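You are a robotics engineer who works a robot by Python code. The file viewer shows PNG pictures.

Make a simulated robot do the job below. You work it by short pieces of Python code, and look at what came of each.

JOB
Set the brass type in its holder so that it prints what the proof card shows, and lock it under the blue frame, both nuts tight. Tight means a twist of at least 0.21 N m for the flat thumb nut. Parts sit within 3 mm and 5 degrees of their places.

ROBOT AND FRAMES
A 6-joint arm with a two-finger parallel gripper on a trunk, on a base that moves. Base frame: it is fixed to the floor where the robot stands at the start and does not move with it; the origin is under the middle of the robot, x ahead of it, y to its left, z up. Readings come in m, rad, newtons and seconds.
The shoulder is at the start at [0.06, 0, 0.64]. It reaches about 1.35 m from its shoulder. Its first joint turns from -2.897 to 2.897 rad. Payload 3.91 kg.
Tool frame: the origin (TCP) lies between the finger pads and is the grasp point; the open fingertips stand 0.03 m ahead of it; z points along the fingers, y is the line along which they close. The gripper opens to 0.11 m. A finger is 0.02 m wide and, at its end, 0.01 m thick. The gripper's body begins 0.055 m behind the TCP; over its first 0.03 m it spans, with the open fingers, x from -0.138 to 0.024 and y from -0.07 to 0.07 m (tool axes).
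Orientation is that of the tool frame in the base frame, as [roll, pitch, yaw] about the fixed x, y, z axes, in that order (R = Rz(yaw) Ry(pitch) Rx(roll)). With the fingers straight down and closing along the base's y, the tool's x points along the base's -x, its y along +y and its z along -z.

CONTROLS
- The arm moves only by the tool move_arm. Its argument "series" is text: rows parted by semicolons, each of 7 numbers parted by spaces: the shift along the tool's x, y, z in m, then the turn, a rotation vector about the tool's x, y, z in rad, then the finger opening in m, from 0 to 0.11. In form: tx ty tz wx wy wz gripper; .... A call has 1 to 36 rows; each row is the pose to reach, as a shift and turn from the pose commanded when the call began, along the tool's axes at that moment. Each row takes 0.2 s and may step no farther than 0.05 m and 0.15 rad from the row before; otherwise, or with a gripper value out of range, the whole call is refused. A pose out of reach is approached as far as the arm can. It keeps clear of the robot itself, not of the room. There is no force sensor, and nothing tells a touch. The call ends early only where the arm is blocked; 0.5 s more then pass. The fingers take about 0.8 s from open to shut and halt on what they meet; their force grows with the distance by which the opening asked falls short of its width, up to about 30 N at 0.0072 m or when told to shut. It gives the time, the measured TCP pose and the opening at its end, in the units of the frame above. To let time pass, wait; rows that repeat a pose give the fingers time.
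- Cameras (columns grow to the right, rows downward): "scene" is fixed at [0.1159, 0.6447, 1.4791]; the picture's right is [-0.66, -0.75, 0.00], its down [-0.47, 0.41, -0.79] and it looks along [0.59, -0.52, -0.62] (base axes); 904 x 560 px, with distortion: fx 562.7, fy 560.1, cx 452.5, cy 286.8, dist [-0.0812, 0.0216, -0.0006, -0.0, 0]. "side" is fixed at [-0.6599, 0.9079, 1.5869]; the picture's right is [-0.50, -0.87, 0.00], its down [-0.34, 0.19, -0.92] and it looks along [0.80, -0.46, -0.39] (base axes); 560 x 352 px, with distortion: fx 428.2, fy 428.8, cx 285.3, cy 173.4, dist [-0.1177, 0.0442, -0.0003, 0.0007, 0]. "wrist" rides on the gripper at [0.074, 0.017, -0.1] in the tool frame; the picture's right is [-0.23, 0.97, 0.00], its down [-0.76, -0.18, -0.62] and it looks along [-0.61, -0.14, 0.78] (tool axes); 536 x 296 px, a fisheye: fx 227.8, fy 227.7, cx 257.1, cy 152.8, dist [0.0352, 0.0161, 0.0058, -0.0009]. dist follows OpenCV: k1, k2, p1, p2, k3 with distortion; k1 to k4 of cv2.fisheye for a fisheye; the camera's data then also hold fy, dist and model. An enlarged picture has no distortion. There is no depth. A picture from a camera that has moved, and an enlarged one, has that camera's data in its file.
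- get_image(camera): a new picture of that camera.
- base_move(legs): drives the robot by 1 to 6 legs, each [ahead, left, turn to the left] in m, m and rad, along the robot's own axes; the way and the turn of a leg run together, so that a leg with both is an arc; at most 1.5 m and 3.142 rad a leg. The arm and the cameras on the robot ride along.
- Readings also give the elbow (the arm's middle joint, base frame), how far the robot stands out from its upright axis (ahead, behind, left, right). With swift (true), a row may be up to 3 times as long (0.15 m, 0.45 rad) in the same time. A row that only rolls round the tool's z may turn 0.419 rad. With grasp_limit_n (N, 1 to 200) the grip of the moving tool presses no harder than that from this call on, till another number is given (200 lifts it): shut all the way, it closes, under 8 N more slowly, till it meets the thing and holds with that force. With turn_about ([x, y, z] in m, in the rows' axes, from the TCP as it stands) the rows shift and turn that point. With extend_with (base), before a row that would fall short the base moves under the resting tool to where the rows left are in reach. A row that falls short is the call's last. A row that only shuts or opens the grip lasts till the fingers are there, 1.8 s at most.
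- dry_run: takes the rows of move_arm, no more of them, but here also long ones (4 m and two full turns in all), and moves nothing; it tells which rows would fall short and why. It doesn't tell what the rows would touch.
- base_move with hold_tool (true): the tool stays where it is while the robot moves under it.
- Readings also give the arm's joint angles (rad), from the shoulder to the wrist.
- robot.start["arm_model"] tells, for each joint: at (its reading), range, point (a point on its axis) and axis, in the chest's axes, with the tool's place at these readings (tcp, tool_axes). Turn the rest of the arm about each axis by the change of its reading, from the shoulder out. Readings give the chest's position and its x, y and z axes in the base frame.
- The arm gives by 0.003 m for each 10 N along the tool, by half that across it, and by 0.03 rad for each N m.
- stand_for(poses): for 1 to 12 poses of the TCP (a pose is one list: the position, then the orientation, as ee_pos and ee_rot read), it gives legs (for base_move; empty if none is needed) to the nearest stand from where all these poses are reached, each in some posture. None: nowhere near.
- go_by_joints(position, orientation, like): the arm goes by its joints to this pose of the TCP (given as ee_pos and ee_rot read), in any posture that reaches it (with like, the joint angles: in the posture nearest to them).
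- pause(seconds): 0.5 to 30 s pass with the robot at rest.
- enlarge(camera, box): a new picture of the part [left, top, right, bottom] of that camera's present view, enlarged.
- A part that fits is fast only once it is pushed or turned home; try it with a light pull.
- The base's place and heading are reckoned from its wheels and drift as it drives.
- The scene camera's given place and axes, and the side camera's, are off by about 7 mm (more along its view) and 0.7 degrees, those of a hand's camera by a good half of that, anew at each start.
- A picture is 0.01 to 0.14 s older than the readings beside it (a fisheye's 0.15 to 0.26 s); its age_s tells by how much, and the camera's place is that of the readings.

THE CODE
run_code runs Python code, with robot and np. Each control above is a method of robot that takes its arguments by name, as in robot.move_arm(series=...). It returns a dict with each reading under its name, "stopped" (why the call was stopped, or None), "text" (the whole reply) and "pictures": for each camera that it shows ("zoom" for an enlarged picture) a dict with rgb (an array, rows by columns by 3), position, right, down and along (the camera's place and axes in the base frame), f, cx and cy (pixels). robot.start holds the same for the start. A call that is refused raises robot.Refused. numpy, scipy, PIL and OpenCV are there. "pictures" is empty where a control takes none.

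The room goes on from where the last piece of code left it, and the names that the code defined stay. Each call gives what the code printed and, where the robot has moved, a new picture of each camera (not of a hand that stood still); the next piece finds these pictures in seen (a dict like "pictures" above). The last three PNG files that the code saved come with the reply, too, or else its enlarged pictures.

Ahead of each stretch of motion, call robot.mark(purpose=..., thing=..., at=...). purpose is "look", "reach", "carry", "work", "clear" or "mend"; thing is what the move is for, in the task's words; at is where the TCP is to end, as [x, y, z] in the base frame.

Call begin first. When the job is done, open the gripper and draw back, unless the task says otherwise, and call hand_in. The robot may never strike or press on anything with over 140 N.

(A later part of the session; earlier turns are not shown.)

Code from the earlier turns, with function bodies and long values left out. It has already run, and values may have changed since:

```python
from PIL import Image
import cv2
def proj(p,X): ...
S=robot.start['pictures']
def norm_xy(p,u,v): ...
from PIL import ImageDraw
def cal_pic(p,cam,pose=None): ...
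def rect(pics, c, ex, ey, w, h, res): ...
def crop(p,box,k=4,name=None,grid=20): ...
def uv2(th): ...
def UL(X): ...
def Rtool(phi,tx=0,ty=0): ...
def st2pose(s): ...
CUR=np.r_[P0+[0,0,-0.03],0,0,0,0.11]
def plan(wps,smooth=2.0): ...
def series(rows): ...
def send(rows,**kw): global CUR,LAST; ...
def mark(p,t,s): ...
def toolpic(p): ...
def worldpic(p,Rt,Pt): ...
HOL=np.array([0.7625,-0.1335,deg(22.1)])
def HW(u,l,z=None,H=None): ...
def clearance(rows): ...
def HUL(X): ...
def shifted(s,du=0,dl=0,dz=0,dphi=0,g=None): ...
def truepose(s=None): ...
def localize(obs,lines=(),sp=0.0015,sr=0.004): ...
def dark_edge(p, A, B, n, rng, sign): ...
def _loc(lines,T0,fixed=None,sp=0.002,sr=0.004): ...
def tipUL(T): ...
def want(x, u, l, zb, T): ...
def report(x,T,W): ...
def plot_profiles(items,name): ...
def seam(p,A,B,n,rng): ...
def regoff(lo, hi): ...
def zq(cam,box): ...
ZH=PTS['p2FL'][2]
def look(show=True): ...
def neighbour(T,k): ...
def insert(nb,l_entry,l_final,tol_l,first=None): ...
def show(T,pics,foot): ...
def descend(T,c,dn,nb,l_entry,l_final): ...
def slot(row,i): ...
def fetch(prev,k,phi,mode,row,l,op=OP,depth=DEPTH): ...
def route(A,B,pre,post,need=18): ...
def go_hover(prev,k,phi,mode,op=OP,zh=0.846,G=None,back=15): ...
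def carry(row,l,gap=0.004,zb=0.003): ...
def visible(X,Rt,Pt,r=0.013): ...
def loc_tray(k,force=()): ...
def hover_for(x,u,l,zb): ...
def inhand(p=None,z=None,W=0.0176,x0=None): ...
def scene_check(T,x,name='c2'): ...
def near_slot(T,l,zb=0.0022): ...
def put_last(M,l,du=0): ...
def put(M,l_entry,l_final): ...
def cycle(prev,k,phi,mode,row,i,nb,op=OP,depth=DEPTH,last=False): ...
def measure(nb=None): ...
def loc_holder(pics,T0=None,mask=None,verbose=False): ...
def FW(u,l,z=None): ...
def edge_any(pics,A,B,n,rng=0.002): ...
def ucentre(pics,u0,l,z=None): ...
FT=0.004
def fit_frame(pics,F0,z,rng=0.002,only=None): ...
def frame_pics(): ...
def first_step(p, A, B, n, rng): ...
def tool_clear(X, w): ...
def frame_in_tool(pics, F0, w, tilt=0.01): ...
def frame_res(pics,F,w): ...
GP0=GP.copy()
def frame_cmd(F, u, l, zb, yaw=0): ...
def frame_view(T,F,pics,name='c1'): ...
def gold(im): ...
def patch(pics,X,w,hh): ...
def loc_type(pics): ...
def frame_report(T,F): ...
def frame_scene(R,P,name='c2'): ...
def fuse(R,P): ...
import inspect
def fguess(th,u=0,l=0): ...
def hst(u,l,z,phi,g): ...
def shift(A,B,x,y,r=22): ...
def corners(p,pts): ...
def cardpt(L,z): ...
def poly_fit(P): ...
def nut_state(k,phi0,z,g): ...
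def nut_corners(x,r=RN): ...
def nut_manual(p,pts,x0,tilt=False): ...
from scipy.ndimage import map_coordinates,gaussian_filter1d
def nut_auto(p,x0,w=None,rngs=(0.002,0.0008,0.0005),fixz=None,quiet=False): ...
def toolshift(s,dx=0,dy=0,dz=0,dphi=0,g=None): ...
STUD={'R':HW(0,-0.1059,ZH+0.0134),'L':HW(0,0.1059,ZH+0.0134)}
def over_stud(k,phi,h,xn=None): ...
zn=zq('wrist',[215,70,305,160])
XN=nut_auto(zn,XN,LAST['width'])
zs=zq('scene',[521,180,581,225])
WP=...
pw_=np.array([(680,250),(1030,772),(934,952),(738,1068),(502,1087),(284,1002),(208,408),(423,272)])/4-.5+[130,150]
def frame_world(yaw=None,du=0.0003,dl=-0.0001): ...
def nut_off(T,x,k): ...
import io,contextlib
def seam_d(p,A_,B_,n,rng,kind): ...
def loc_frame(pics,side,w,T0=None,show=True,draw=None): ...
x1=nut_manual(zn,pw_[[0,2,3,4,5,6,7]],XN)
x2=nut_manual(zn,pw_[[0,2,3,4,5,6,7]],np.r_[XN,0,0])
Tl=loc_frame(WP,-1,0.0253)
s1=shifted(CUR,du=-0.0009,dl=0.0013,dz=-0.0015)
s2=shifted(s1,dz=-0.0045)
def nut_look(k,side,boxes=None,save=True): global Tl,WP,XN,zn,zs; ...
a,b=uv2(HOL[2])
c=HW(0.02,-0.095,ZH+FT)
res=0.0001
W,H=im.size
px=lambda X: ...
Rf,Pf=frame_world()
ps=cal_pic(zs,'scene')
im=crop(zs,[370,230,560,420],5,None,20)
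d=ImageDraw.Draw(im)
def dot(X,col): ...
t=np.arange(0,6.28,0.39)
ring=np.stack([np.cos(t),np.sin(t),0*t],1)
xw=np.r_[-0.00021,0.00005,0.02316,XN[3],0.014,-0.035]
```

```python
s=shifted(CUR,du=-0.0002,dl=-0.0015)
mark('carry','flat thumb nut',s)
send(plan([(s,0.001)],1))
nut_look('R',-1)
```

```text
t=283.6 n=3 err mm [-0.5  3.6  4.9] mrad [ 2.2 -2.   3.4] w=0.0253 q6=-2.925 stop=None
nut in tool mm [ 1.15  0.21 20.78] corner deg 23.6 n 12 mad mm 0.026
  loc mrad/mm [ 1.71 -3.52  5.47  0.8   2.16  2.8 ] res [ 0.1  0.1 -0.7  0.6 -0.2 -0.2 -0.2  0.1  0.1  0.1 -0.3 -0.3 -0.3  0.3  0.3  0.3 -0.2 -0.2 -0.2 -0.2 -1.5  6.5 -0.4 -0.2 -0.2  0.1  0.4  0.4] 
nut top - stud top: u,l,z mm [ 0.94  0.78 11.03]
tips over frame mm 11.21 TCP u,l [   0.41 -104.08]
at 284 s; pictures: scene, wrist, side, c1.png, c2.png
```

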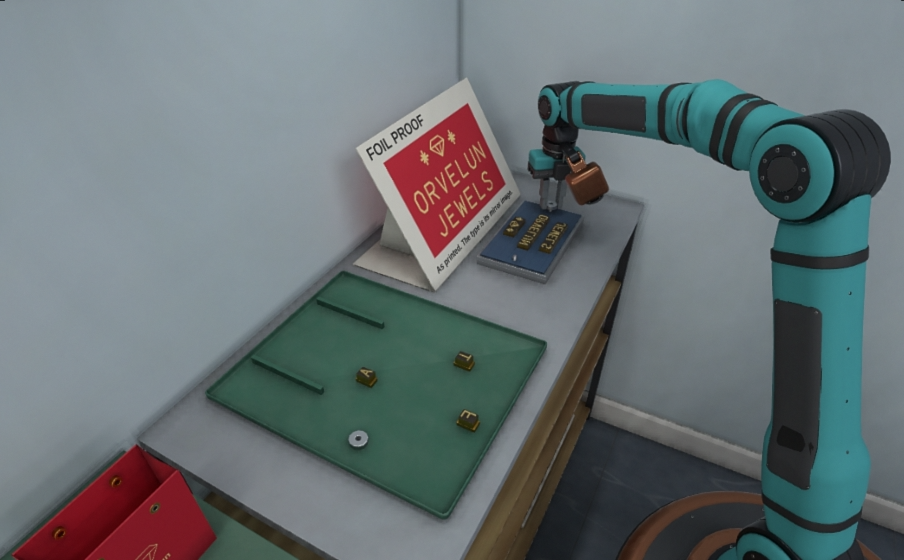

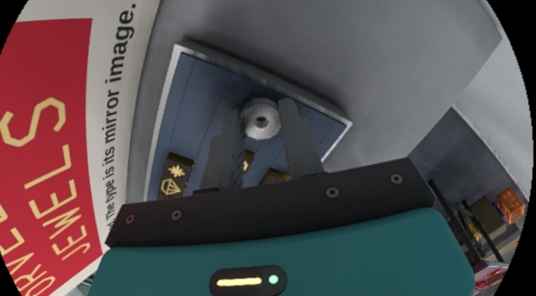

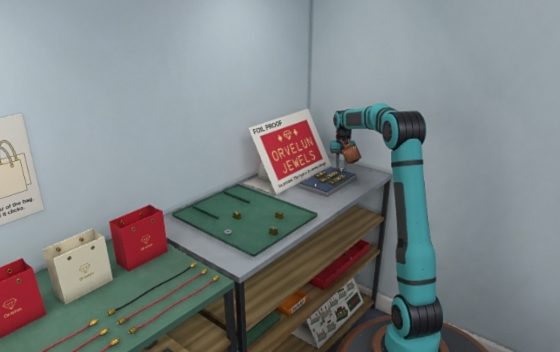

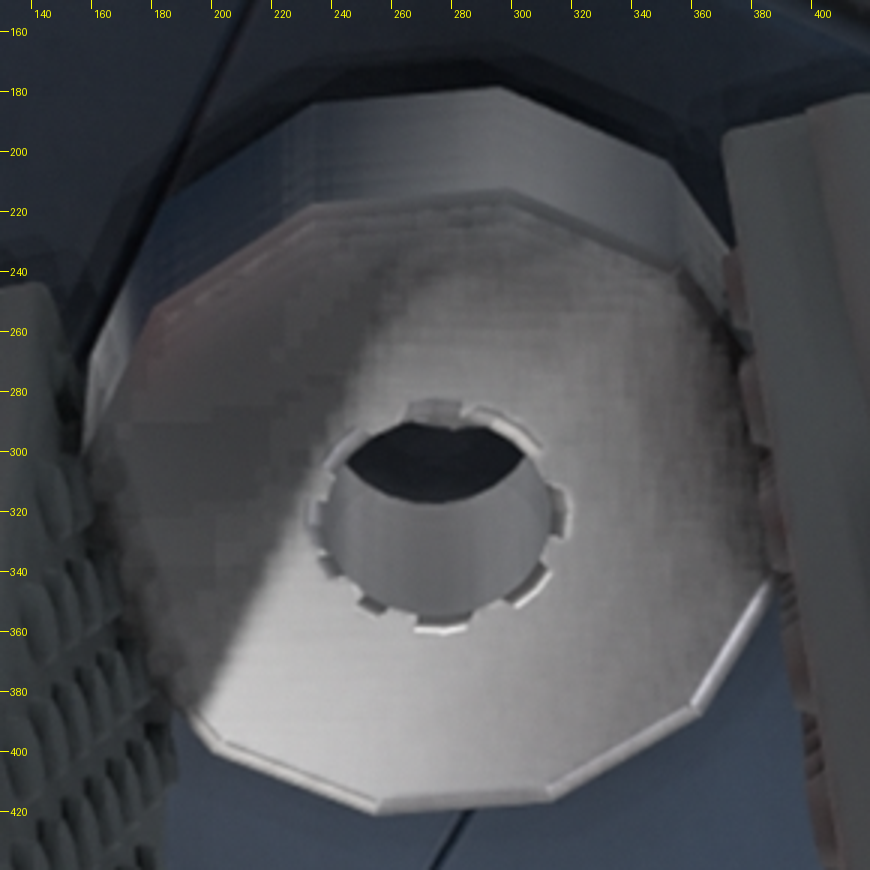

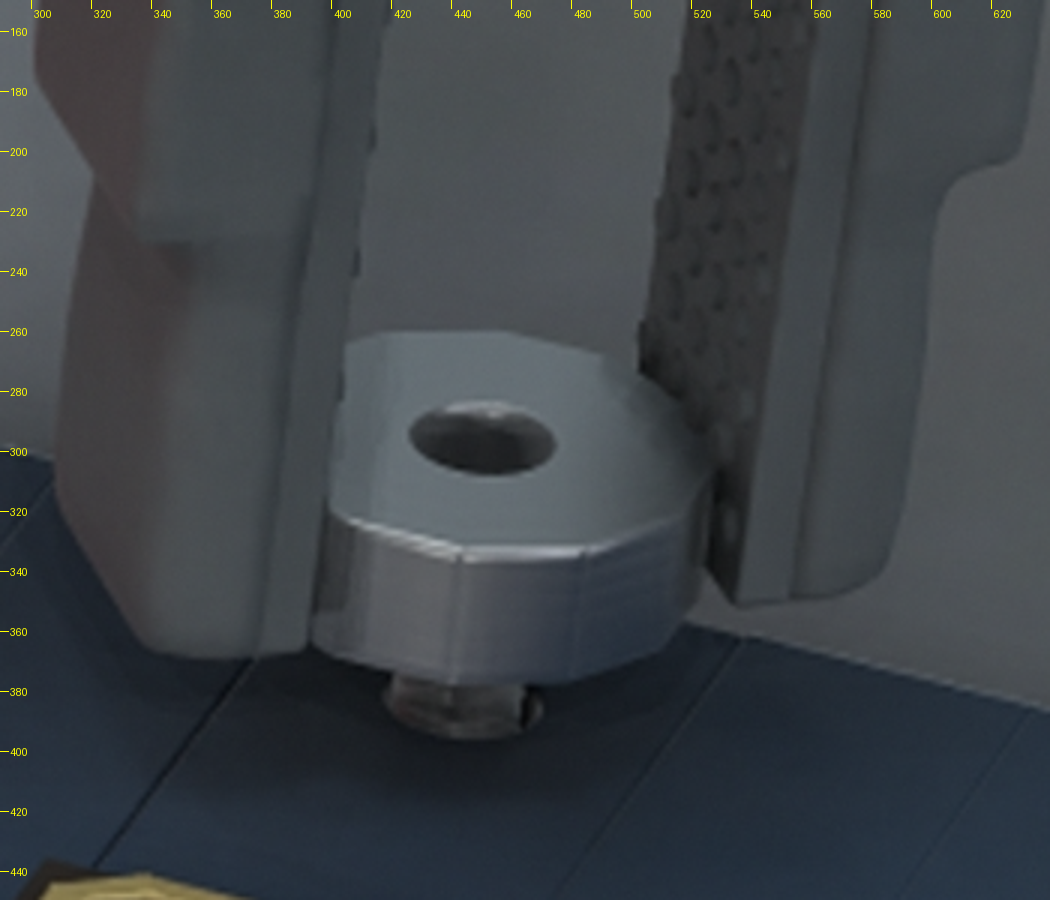

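```python
s=shifted(CUR,du=0.0,dl=-0.0014)
mark('carry','flat thumb nut',s)
send(plan([(s,0.001)],1))
nut_look('R',-1)
```

```text
t=284.7 n=3 err mm [-0.2  2.4  2.4] mrad [ 2.2 -2.   3.4] w=0.0253 q6=-2.927 stop=None
nut in tool mm [ 1.17  0.23 20.76] corner deg 23.4 n 12 mad mm 0.025
  loc mrad/mm [ 2.2  -3.24  5.22  0.52  0.98  0.77] res [-0.3  0.5 -0.2 -0.2 -0.2  0.   0.   0.3 -0.3 -0.3 -0.2  0.3  0.3  0.3 -0.1 -0.1  0.1  0.1 -1.4 -0.1 -0.1 -0.1  0.4  0.4  0.7] 
nut top - stud top: u,l,z mm [ 0.23 -1.62  9.01]
tips over frame mm 9.17 TCP u,l [  -0.29 -106.46]
at 285 s; pictures: scene, wrist, side, c1.png, c2.png
```

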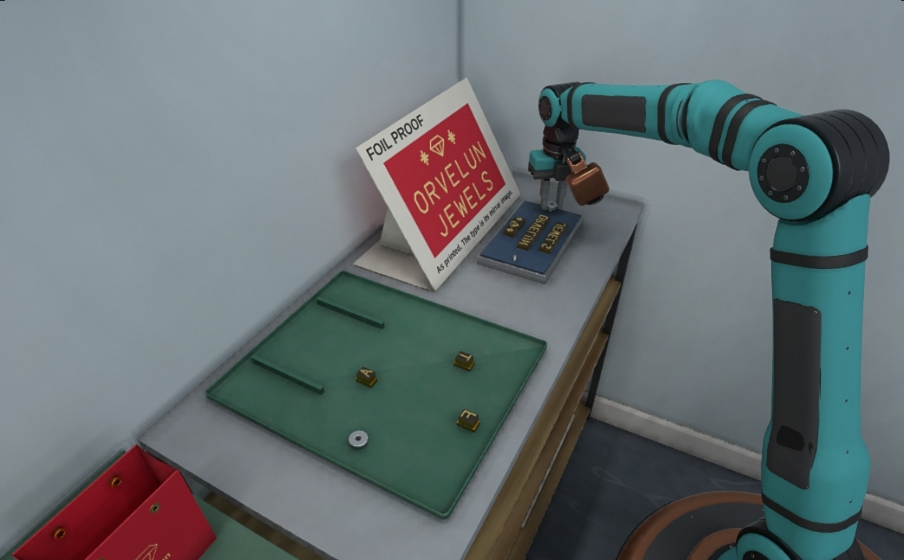

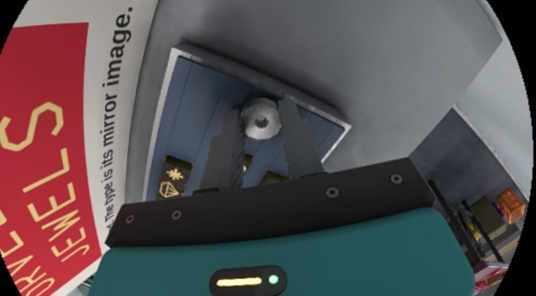

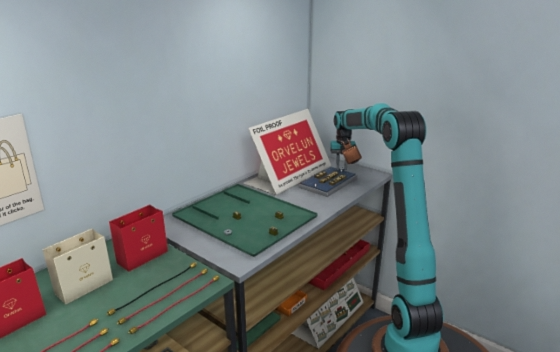

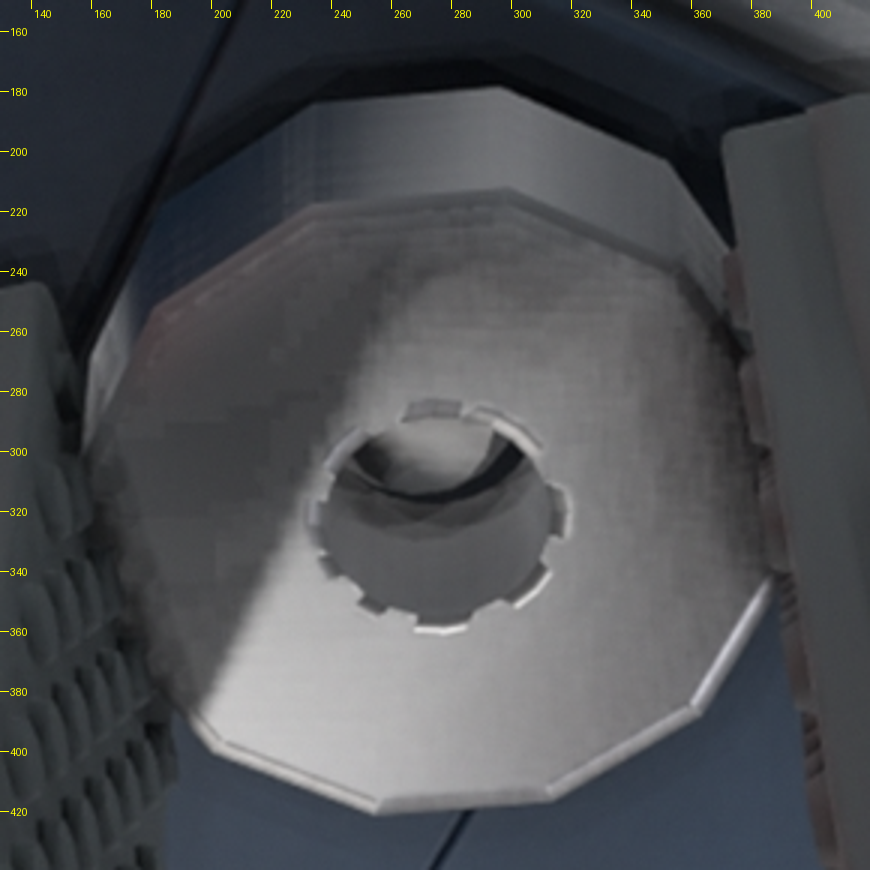

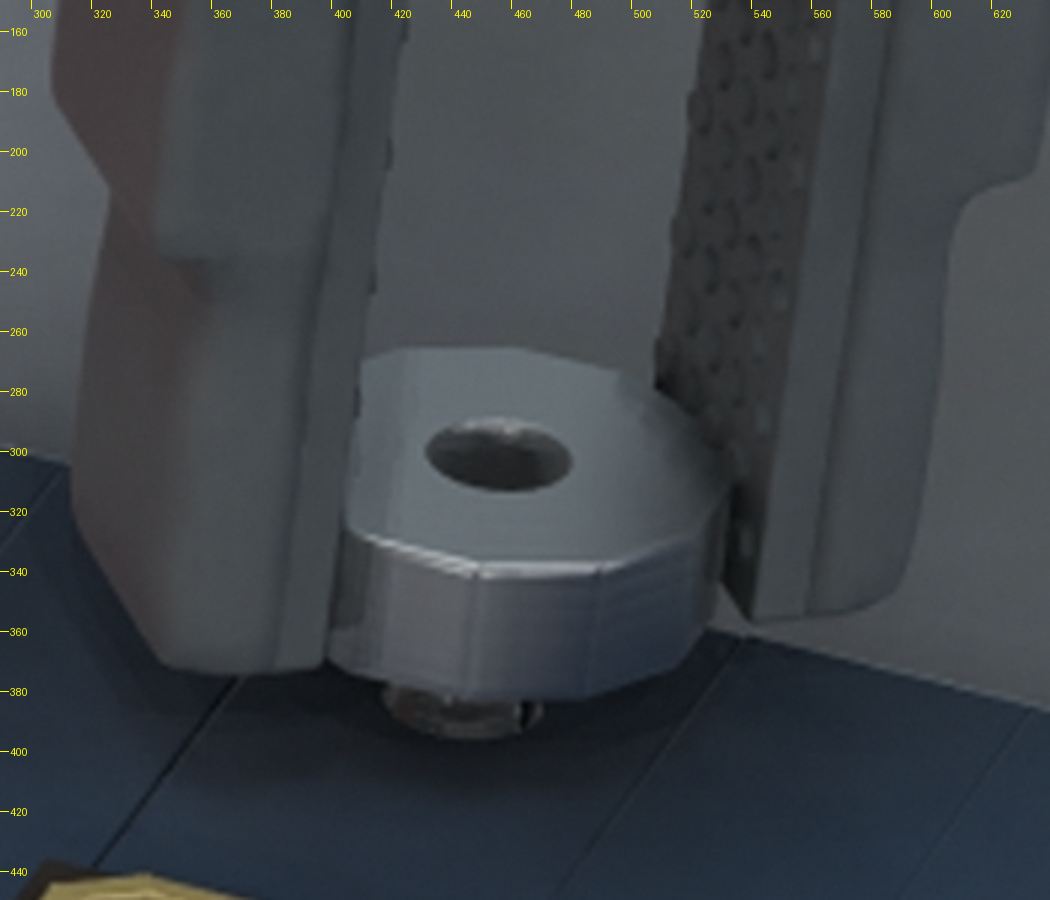

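```python
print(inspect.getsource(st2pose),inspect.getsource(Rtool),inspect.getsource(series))
GP=np.vstack([GP0[75:],np.array([[-138,5,-46],[-136,66,-76],[-131,38,-133],[-131,-22,-100],[-100,72,-76],[-137,35,-61],[-105,14,-46]])/1000])
def roll(s,dphi,om=0.4,ease=True):
    n=int(np.ceil(abs(dphi)/om))+(1 if ease else 0);w=np.ones(n)
    if ease and n>2: w[0]=w[-1]=0.5
    f=np.cumsum(w)/w.sum();return np.array([shifted(s,dphi=dphi*x) for x in f])
s1=shifted(CUR,dz=-0.0012)
rows=np.vstack([s1,roll(s1,-1.75,0.3)]);print(clearance(rows))
mark('work','flat thumb nut',rows[-1])
send(rows)
nut_look('R',-1,boxes=([130,10,220,100],[205,0,295,90],[290,0,380,90],[290,70,380,160],[130,90,220,180]))
```

```text
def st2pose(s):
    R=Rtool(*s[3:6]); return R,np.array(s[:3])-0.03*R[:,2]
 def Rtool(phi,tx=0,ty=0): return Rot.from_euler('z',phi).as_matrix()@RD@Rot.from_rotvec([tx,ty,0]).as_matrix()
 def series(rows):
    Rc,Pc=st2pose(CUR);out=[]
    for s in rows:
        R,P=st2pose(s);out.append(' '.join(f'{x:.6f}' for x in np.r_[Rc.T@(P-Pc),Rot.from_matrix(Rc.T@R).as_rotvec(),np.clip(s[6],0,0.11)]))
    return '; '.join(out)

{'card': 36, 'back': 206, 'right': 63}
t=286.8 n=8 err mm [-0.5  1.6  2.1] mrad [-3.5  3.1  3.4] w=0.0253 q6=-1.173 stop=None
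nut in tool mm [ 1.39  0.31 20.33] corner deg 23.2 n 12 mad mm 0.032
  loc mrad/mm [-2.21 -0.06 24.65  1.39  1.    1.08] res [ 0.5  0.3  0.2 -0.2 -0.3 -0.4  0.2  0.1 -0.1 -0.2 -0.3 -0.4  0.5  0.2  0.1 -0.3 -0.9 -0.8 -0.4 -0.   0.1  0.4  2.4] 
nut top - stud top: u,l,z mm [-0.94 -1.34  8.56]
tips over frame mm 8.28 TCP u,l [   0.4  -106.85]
at 287 s; pictures: scene, wrist, side, c1.png, c2.png
```

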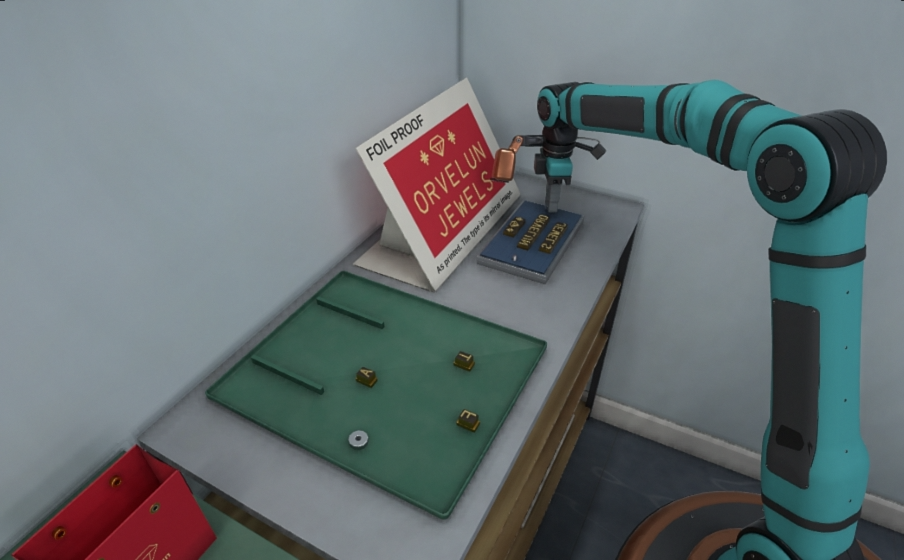

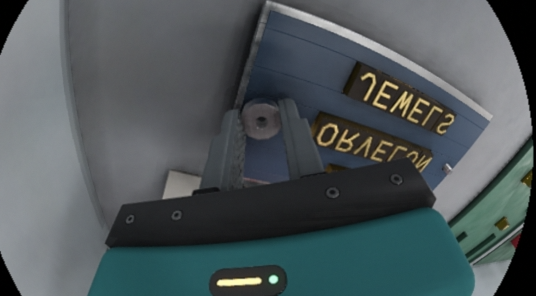

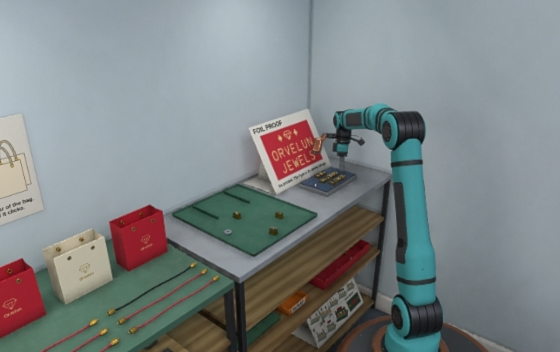

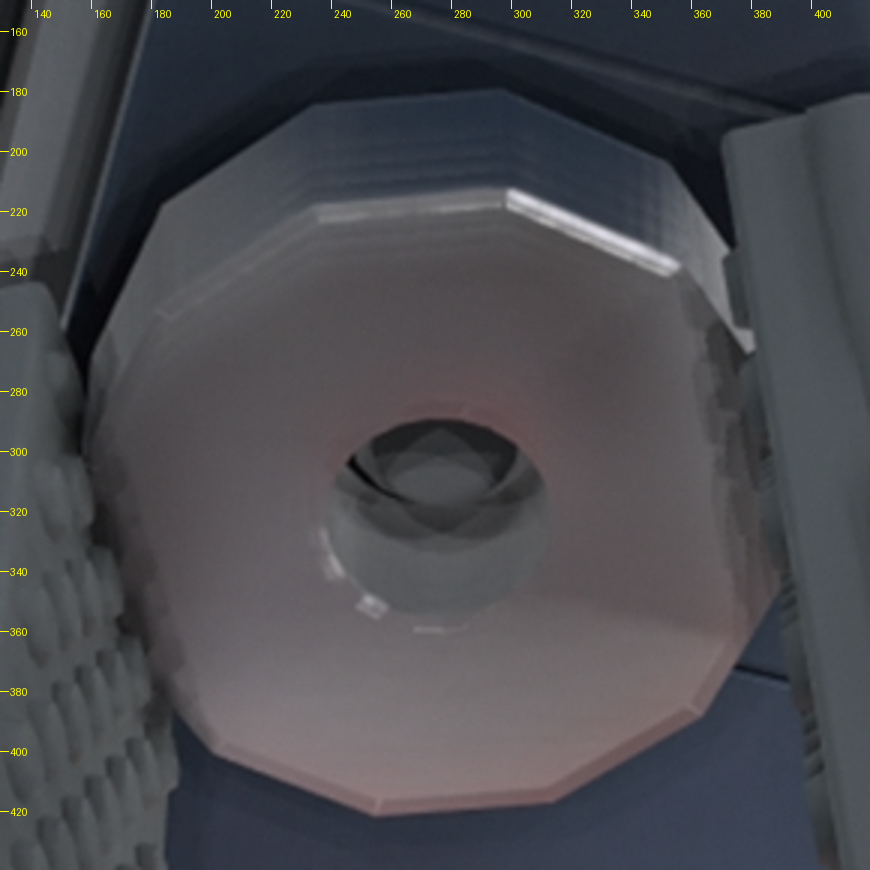

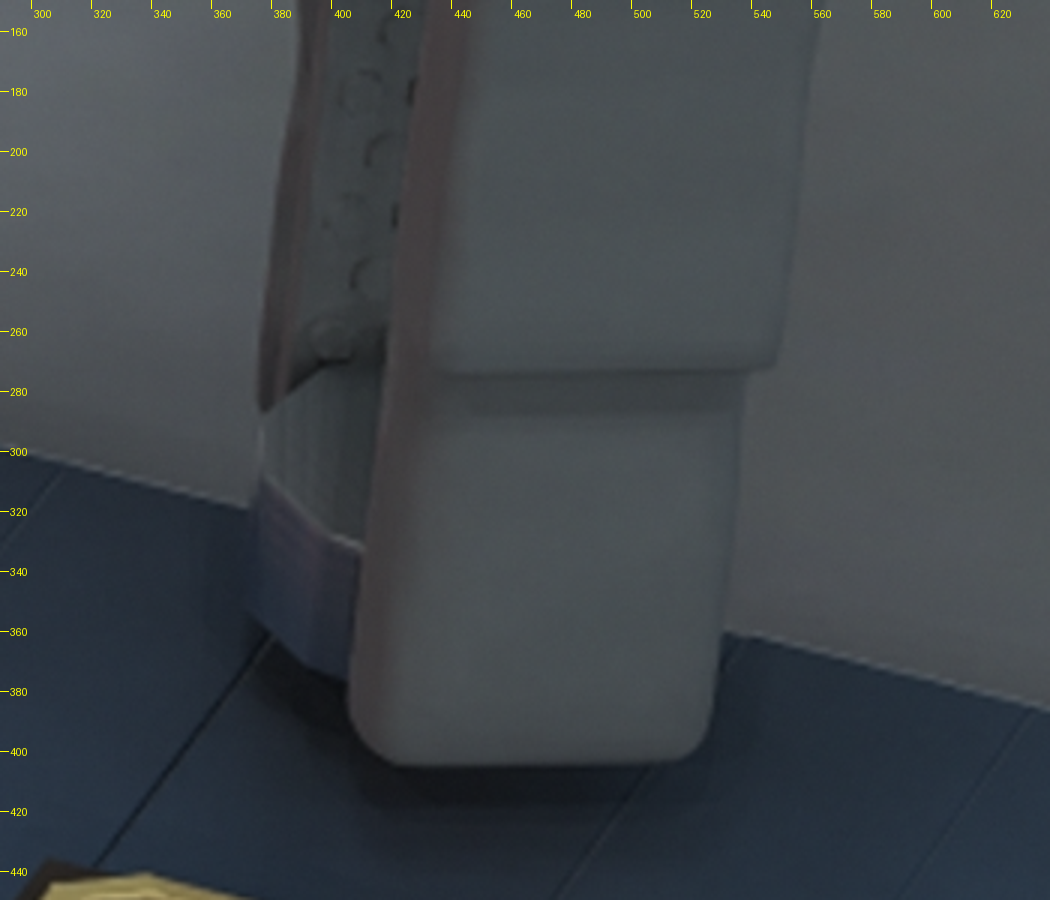

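```python
def helix(s,dphi,dz,om=0.38,nz=2):
    # pure rolls, with a few slower rows that also sink
    sg=np.sign(dphi);rest=abs(dphi)-0.14*(nz+1);n=int(np.ceil(rest/om));steps=[(0.14,dz/nz)];k=1
    for i in range(n):
        steps.append((rest/n,0))
        if k<nz and i+1>=n*k/nz: steps.append((0.14,dz/nz));k+=1
    steps.append((0.14,0));st=np.cumsum(steps,0)
    return np.array([shifted(s,dphi=sg*p,dz=z) for p,z in st])
q6=LAST['joint angles'][-1]
rows=helix(CUR,-(2.93-q6),-0.002);print(len(rows),clearance(np.vstack([rows,(rows[1:]+rows[:-1])/2])),np.degrees(rows[-1,3]))
mark('work','flat thumb nut',rows[-1])
send(rows)
nut_look('R',-1,boxes=([130,10,220,100],[205,0,295,90],[290,0,380,90],[290,70,380,160],[130,90,220,180]))
```

```text
13 {'card': 20, 'back': 181, 'right': 18} -185.28546029161203
t=289.8 n=13 err mm [0.3 3.7 1.5] mrad [-2.7 -4.4  1.2] w=0.0253 q6=2.93 stop=None
nut in tool mm [ 0.26  0.05 22.37] corner deg 22.9 n 12 mad mm 0.012
  loc mrad/mm [-0.66 -4.   18.27  0.86  1.55  0.62] res [-0.   0.1  0.4  0.2  0.1 -0.1 -0.2 -0.4  0.4  0.3  0.1 -0.  -0.4 -0.6 -1.9 -0.4 -0.3  0.1  0.5  0.6  1. ] 
nut top - stud top: u,l,z mm [ 0.41 -0.39  4.05]
tips over frame mm 5.82 TCP u,l [   0.22 -106.14]
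at 290 s; pictures: scene, wrist, side, c1.png, c2.png
```

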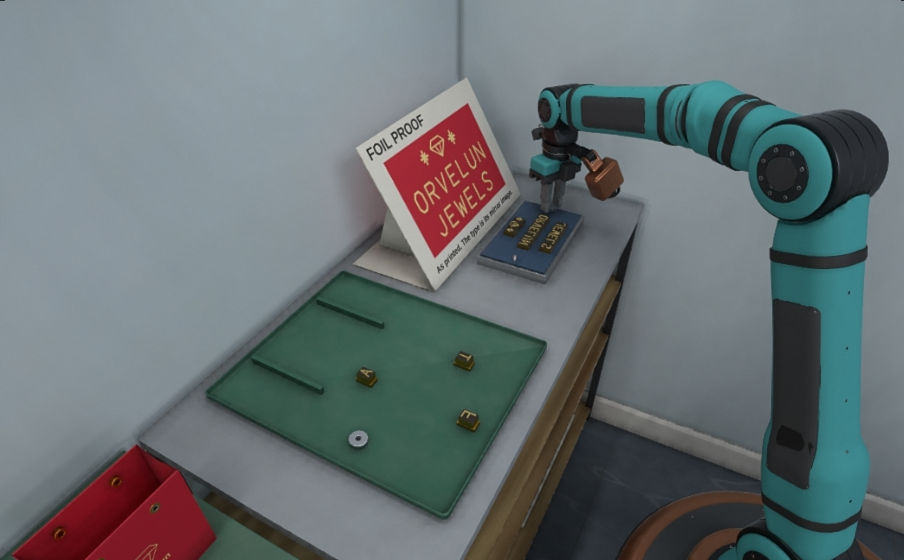

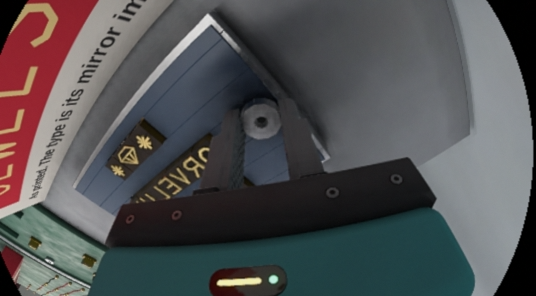

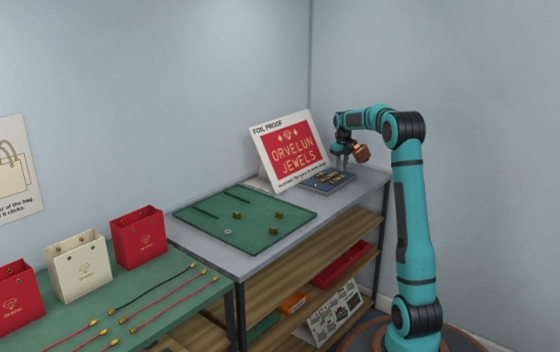

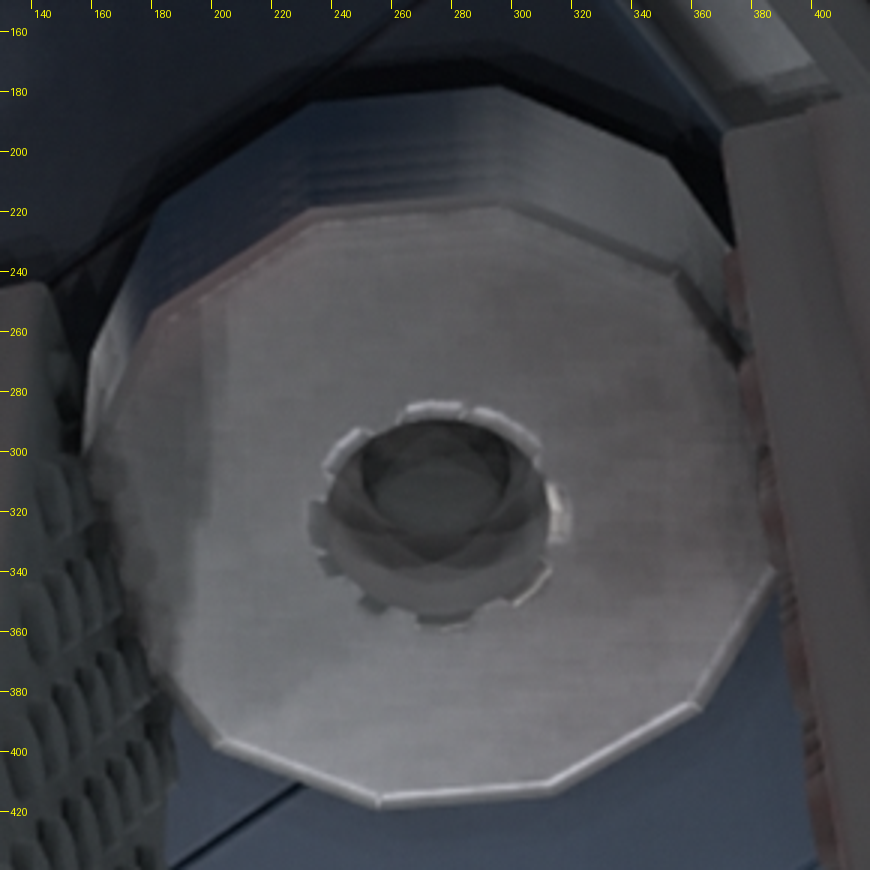

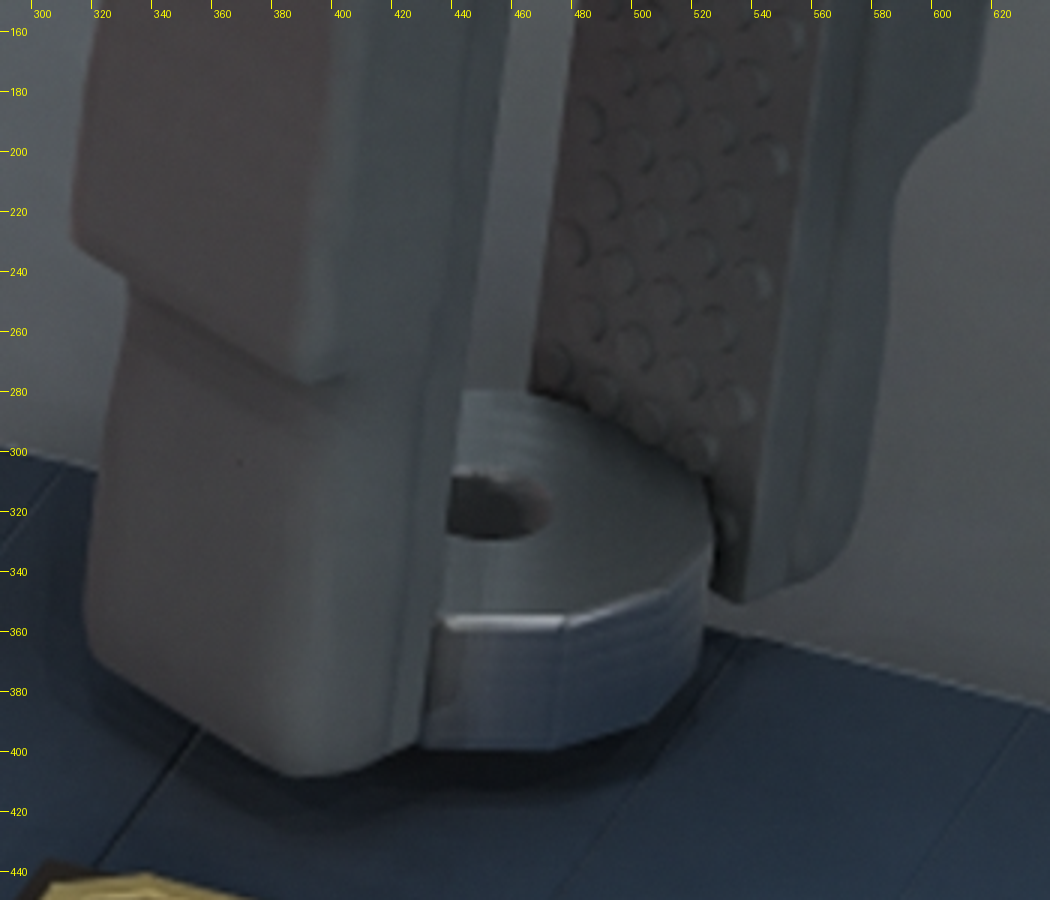

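```python
BX=([130,10,220,100],[205,0,295,90],[290,0,380,90],[290,70,380,160],[130,90,220,180])
def back_angle(xn,q6):
    need=(np.pi/12-xn[3])%(np.pi/6)+0.03;k=np.floor((q6+2.95-need)/(np.pi/6));return need+k*np.pi/6
def regrip_rows(d,shift=(0,0,0),g=0.038):
    s0=shifted(CUR,g=g);s1=shifted(s0,dphi=0.14);s1[:3]+=shift
    n=int(np.ceil((d-0.28)/0.41));r=[s0,s1]+[shifted(s1,dphi=(d-0.28)*(i+1)/n) for i in range(n)]
    r.append(shifted(r[-1],dphi=0.14,g=0.034));r.append(shifted(r[-1],g=0));return np.array(r)
d=back_angle(XN,LAST['joint angles'][-1]);print(d)
rows=regrip_rows(d,(0.0005,0.0013,0))
mark('work','flat thumb nut',rows[-1])
send(rows)
nut_look('R',-1,save=False);XN0=XN.copy();zs0=zs
rows=helix(CUR,-(2.93-LAST['joint angles'][-1]),-0.002);print(len(rows),clearance(rows))
mark('work','flat thumb nut',rows[-1])
send(rows)
nut_look('R',-1,boxes=BX)
```

```text
5.6509469728990185
t=294.7 n=18 err mm [0.1 2.2 1.3] mrad [-0.5 -0.4  3.5] w=0.0263 q6=-2.721 stop=None
nut in tool mm [-0.04  0.08 22.33] corner deg 15.7 n 11 mad mm 0.021
  loc mrad/mm [ 0.6  -2.47  4.64  0.76  0.09  0.69] res [-0.3  0.  -0.   0.3  0.2  0.2 -0.2 -0.2 -0.2  0.  -0.   0.2 -0.  -0.  -0.  -0.  -0.5 -0.5  0.3  0.   0.3  0.6] 
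nut top - stud top: u,l,z mm [ 0.4  -0.48  4.16]
tips over frame mm 5.89 TCP u,l [   0.5  -106.39]
17 {'card': 18, 'back': 181, 'right': 20}
t=298.5 n=17 err mm [-1.   0.5  1.7] mrad [-1.5 -2.5 -0.7] w=0.0251 q6=2.934 stop=None
nut in tool mm [-0.06  0.16 21.68] corner deg 8.2 n 11 mad mm 0.022
  loc mrad/mm [ 0.05 -2.44 15.04  0.83  0.35  1.01] res [ 0.1  0.1  0.6  0.4  0.1 -0.2 -0.4 -0.7  0.9  0.3  0.1 -0.2 -0.5 -0.7 -1.  -0.5 -0.2  0.3  0.6  0.9] 
nut top - stud top: u,l,z mm [ 0.52 -0.4   3.13]
tips over frame mm 4.21 TCP u,l [   0.66 -106.18]
at 298 s; pictures: scene, wrist, side, c1.png, c2.png
```

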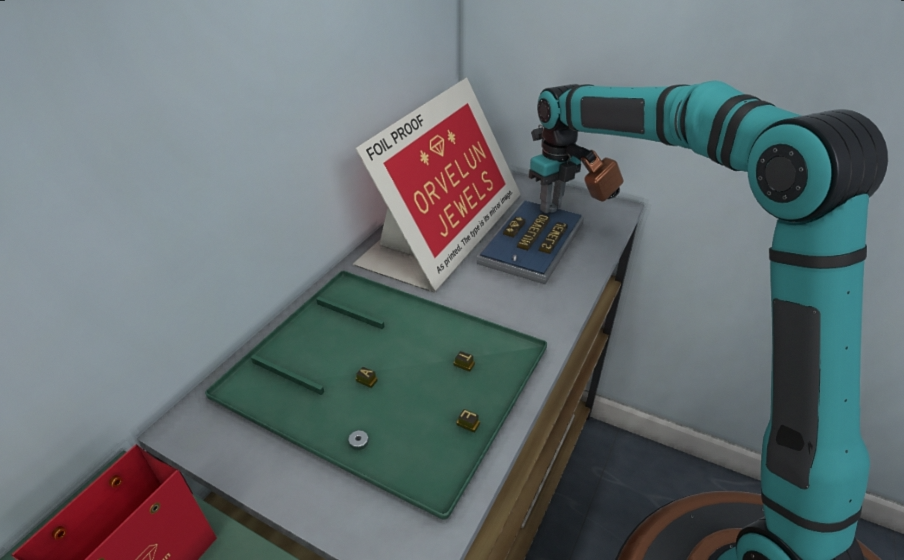

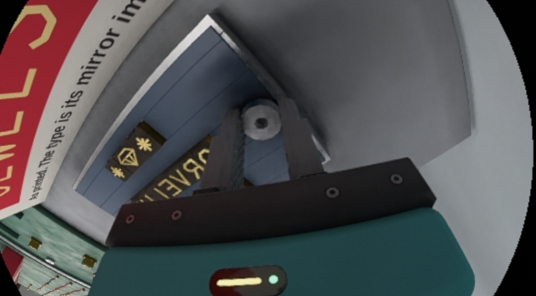

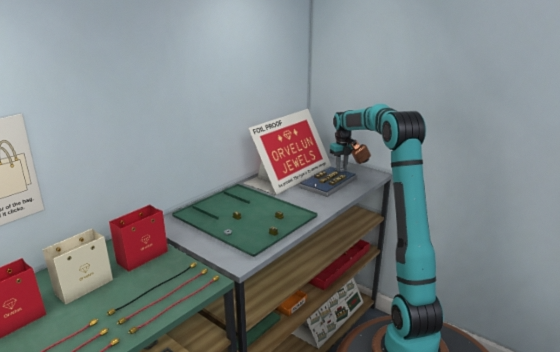

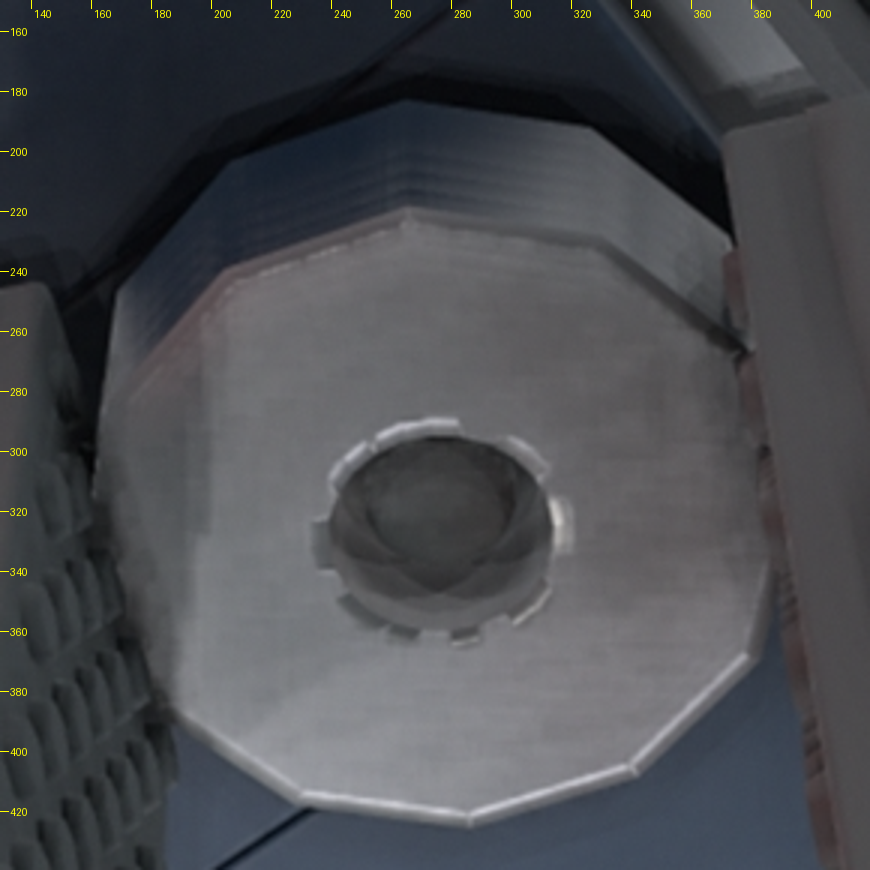

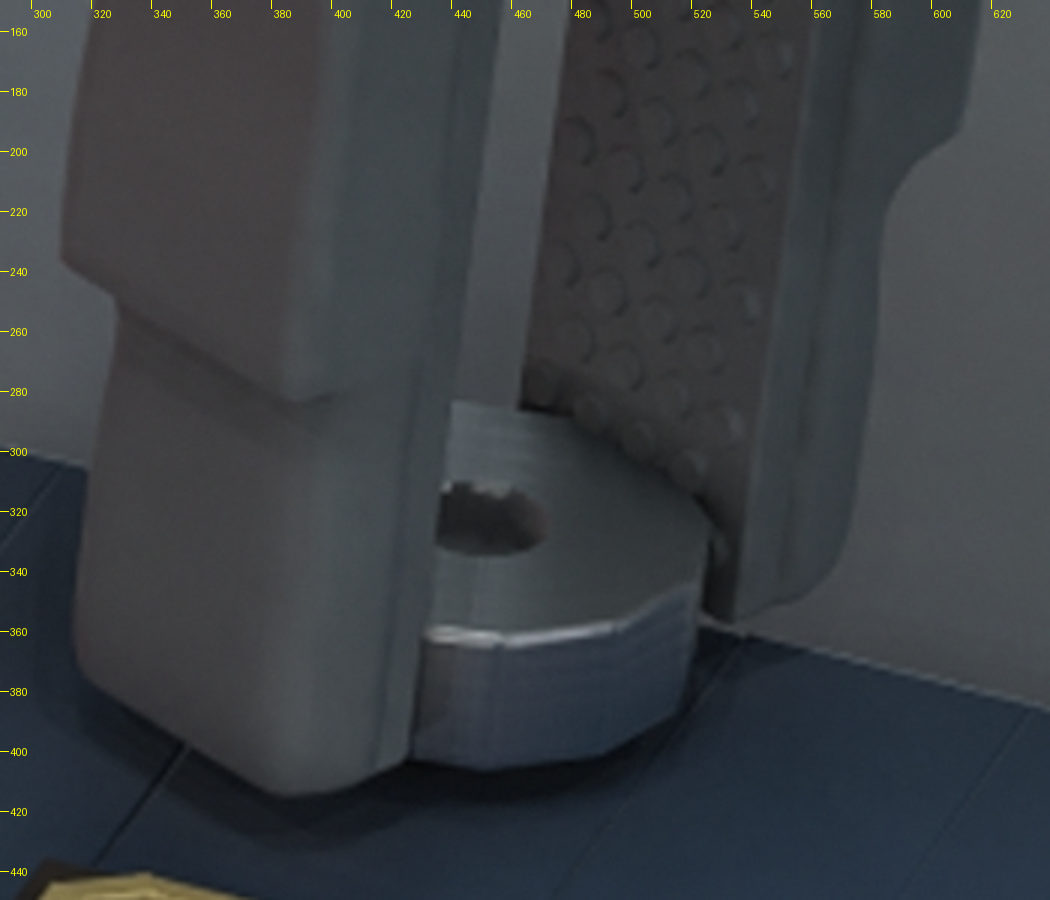

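```python
def stroke(k,side,dz,shift=(0,0,0),save=False,q_end=2.94,**kw):
    global XN
    d=LAST['joint angles'][-1]+2.94
    rows=regrip_rows(d,shift)
    s=rows[-1];n=int(np.ceil((q_end+2.94-0.28)/0.40))
    s1=shifted(s,dphi=-0.14,dz=dz/2);mid=[shifted(s1,dphi=-(q_end+2.94-0.28)*(i+1)/n) for i in range(n)]
    rows=np.vstack([rows,s1,mid,shifted(mid[-1],dphi=-0.14,dz=dz/2)]);assert len(rows)<=36,len(rows)
    c=clearance(rows);assert c['card']>=14 and c['right']>=12,c
    mark('work','flat thumb nut',rows[-1]);send(rows,**kw)
    XN=nut_guess();nut_look(k,side,boxes=BX,save=save)
def nut_guess():
    p=zq('wrist',[215,70,305,160]);best=None
    pt=toolpic(p);G=cv2.GaussianBlur(p['rgb'].astype(np.float32).mean(2),(0,0),1.0);M=np.hypot(cv2.Sobel(G,cv2.CV_32F,1,0),cv2.Sobel(G,cv2.CV_32F,0,1));M=np.minimum(M,np.percentile(M,97))
    for z in np.arange(0.0185,0.0245,0.0002):
        for an in np.radians(np.arange(0,30,1.5)):
            x=np.r_[0,0.0001,z,an];C=nut_corners(x);X=np.vstack([C+(np.roll(C,-1,0)-C)*f for f in(0.1,0.3,0.5,0.7,0.9)]);X=X[np.abs(X[:,1])<0.0105]
            X=np.vstack([X,(X+[0,0,0.0084])[X[:,0]>0]]);q=proj(pt,X);v=map_coordinates(M,[q[:,1],q[:,0]],order=1).mean()
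            if best is None or v>best[0]: best=(v,x)
    return best[1]
print(nut_guess())
stroke('R',-1,-0.0009)
stroke('R',-1,-0.0009,save=True)
```

```text
[0.     0.0001 0.0217 0.1309]
t=306.6 n=34 err mm [-1.7  1.6  2.2] mrad [-2.8  4.7 -0.7] w=0.0269 q6=2.941 stop=None
nut in tool mm [ 0.2   0.06 22.37] corner deg 12.9 n 12 mad mm 0.007
  loc mrad/mm [-0.98  1.2   6.01  0.36  0.34  0.92] res [ 0.   0.   0.3  0.3  0.   0.  -0.2 -0.5  0.5  0.3 -0.  -0.  -0.3 -0.5 -0.7 -0.4 -0.1  0.1  0.4  0.7] 
nut top - stud top: u,l,z mm [ 0.27 -0.25  1.46]
tips over frame mm 3.22 TCP u,l [   0.12 -106.  ]
t=314.9 n=34 err mm [-0.5  0.7  1.2] mrad [0.  3.4 3.3] w=0.0254 q6=2.934 stop=None
nut in tool mm [ 0.36  0.1  22.41] corner deg 21.9 n 12 mad mm 0.015
  loc mrad/mm [ 0.9   0.5  21.49  0.28  0.38  0.87] res [ 0.2 -0.1  0.7  0.4  0.2 -0.1 -0.4 -0.6  0.7  0.4  0.1 -0.1 -0.4 -0.9 -1.1 -0.5 -0.3  0.3  0.6  1.1] 
nut top - stud top: u,l,z mm [ 0.37 -0.26  0.46]
tips over frame mm 2.27 TCP u,l [   0.09 -105.9 ]
at 315 s; pictures: scene, wrist, side, c1.png, c2.png
```

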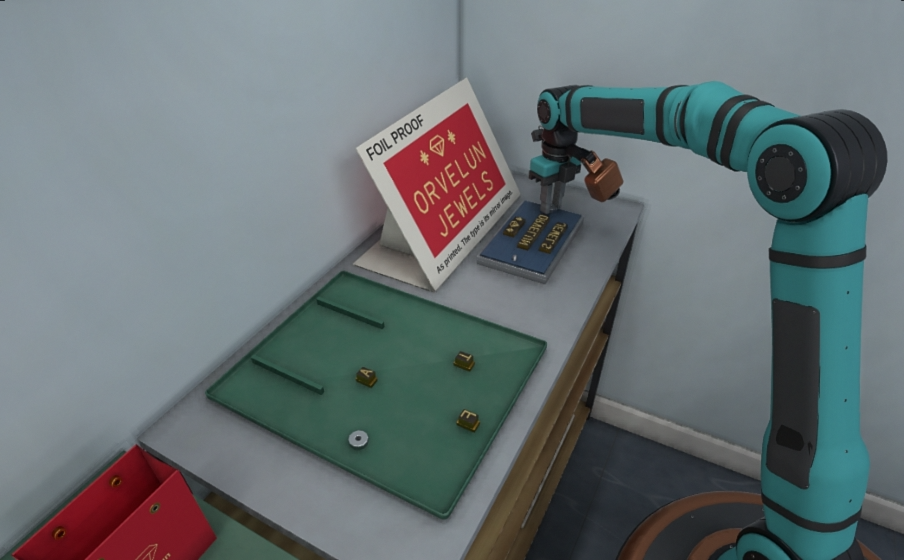

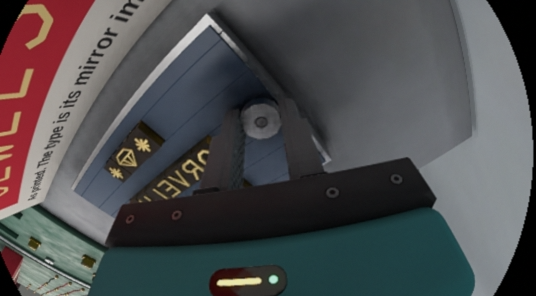

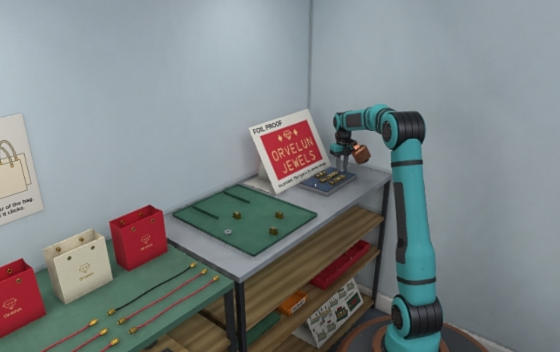

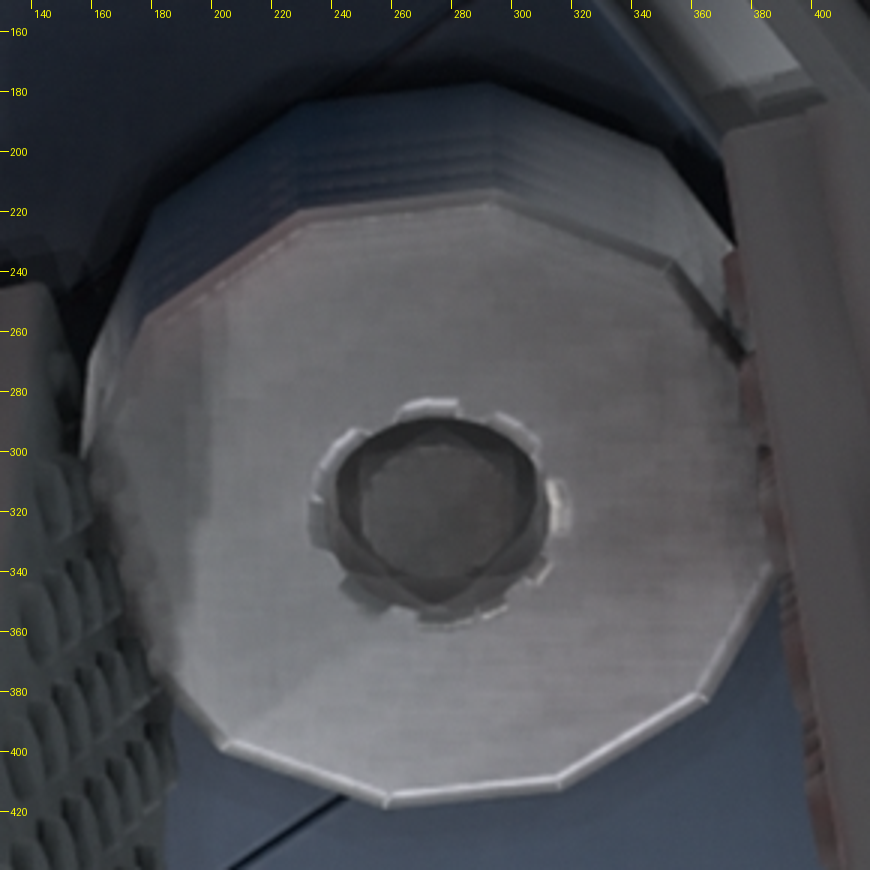

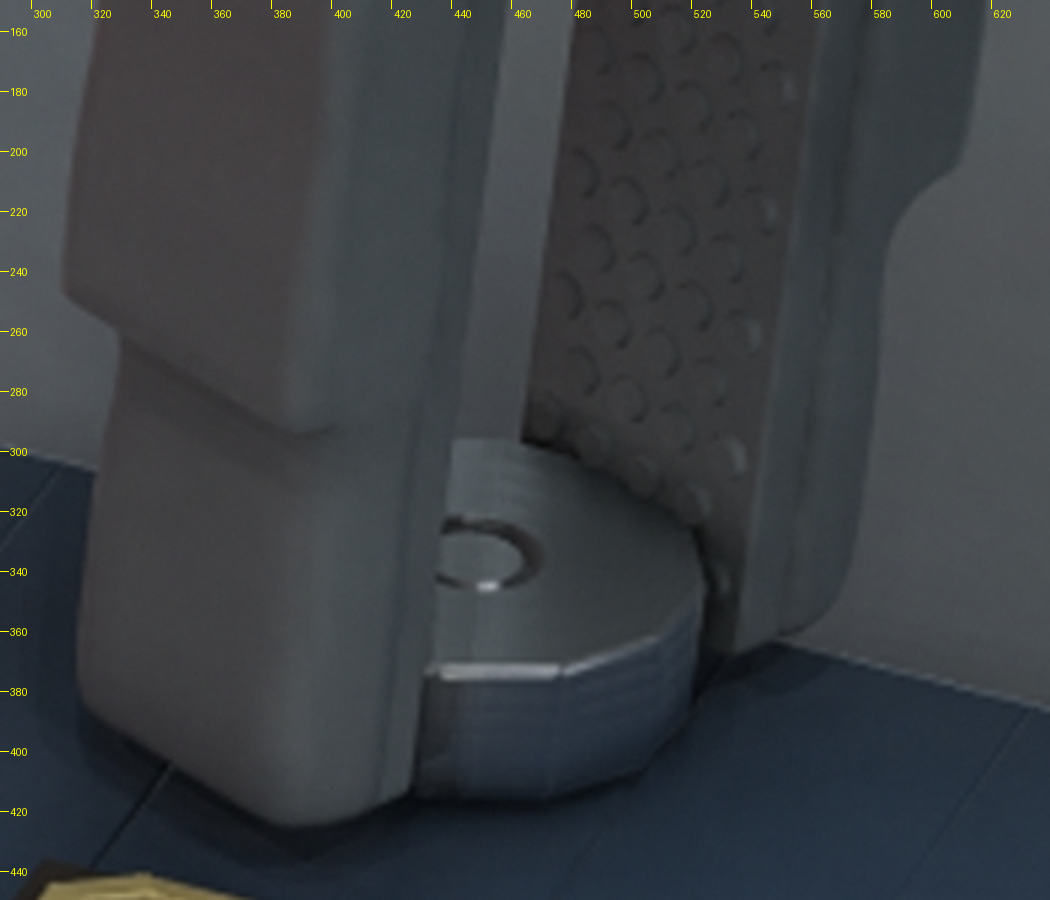

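```python
pt=toolpic(zn);C=nut_corners(XN)
for q in ((489,81),(300,102),(660,150),(152,205)):
    q=np.array(q)/3-.5+[130,150];best=min(((np.linalg.norm(proj(pt,c+[0,0,h])[0]-q),h) for c in C for h in np.arange(0.006,0.012,0.00005)));print(np.round(best,5))
ps=cal_pic(zs,'scene');im=crop(zs,[400,280,560,440],6,None,20);d=ImageDraw.Draw(im)
def dot(X,col):
    for q in (proj(ps,X)-[400,280]+.5)*6: d.ellipse([q[0]-2,q[1]-2,q[0]+2,q[1]+2],fill=col)
Cw=Tl[1]+C@Tl[0].T;Cw[:,:2]+=STUD['R'][:2]-Cw.mean(0)[:2];dot(Cw,(255,0,0));Cb=Cw.copy();Cb[:,2]=ZH+FT;dot(Cb,(255,255,0));im.save('c1.png')
print('top edge over frame',(Cw[:,2].mean()-ZH-FT)*1000)
```

```text
[1.2247 0.009 ]
[1.6064 0.0089]
[0.7585 0.0091]
[1.5418 0.0089]
top edge over frame 9.859765951079849
at 315 s; pictures: c1.png
```

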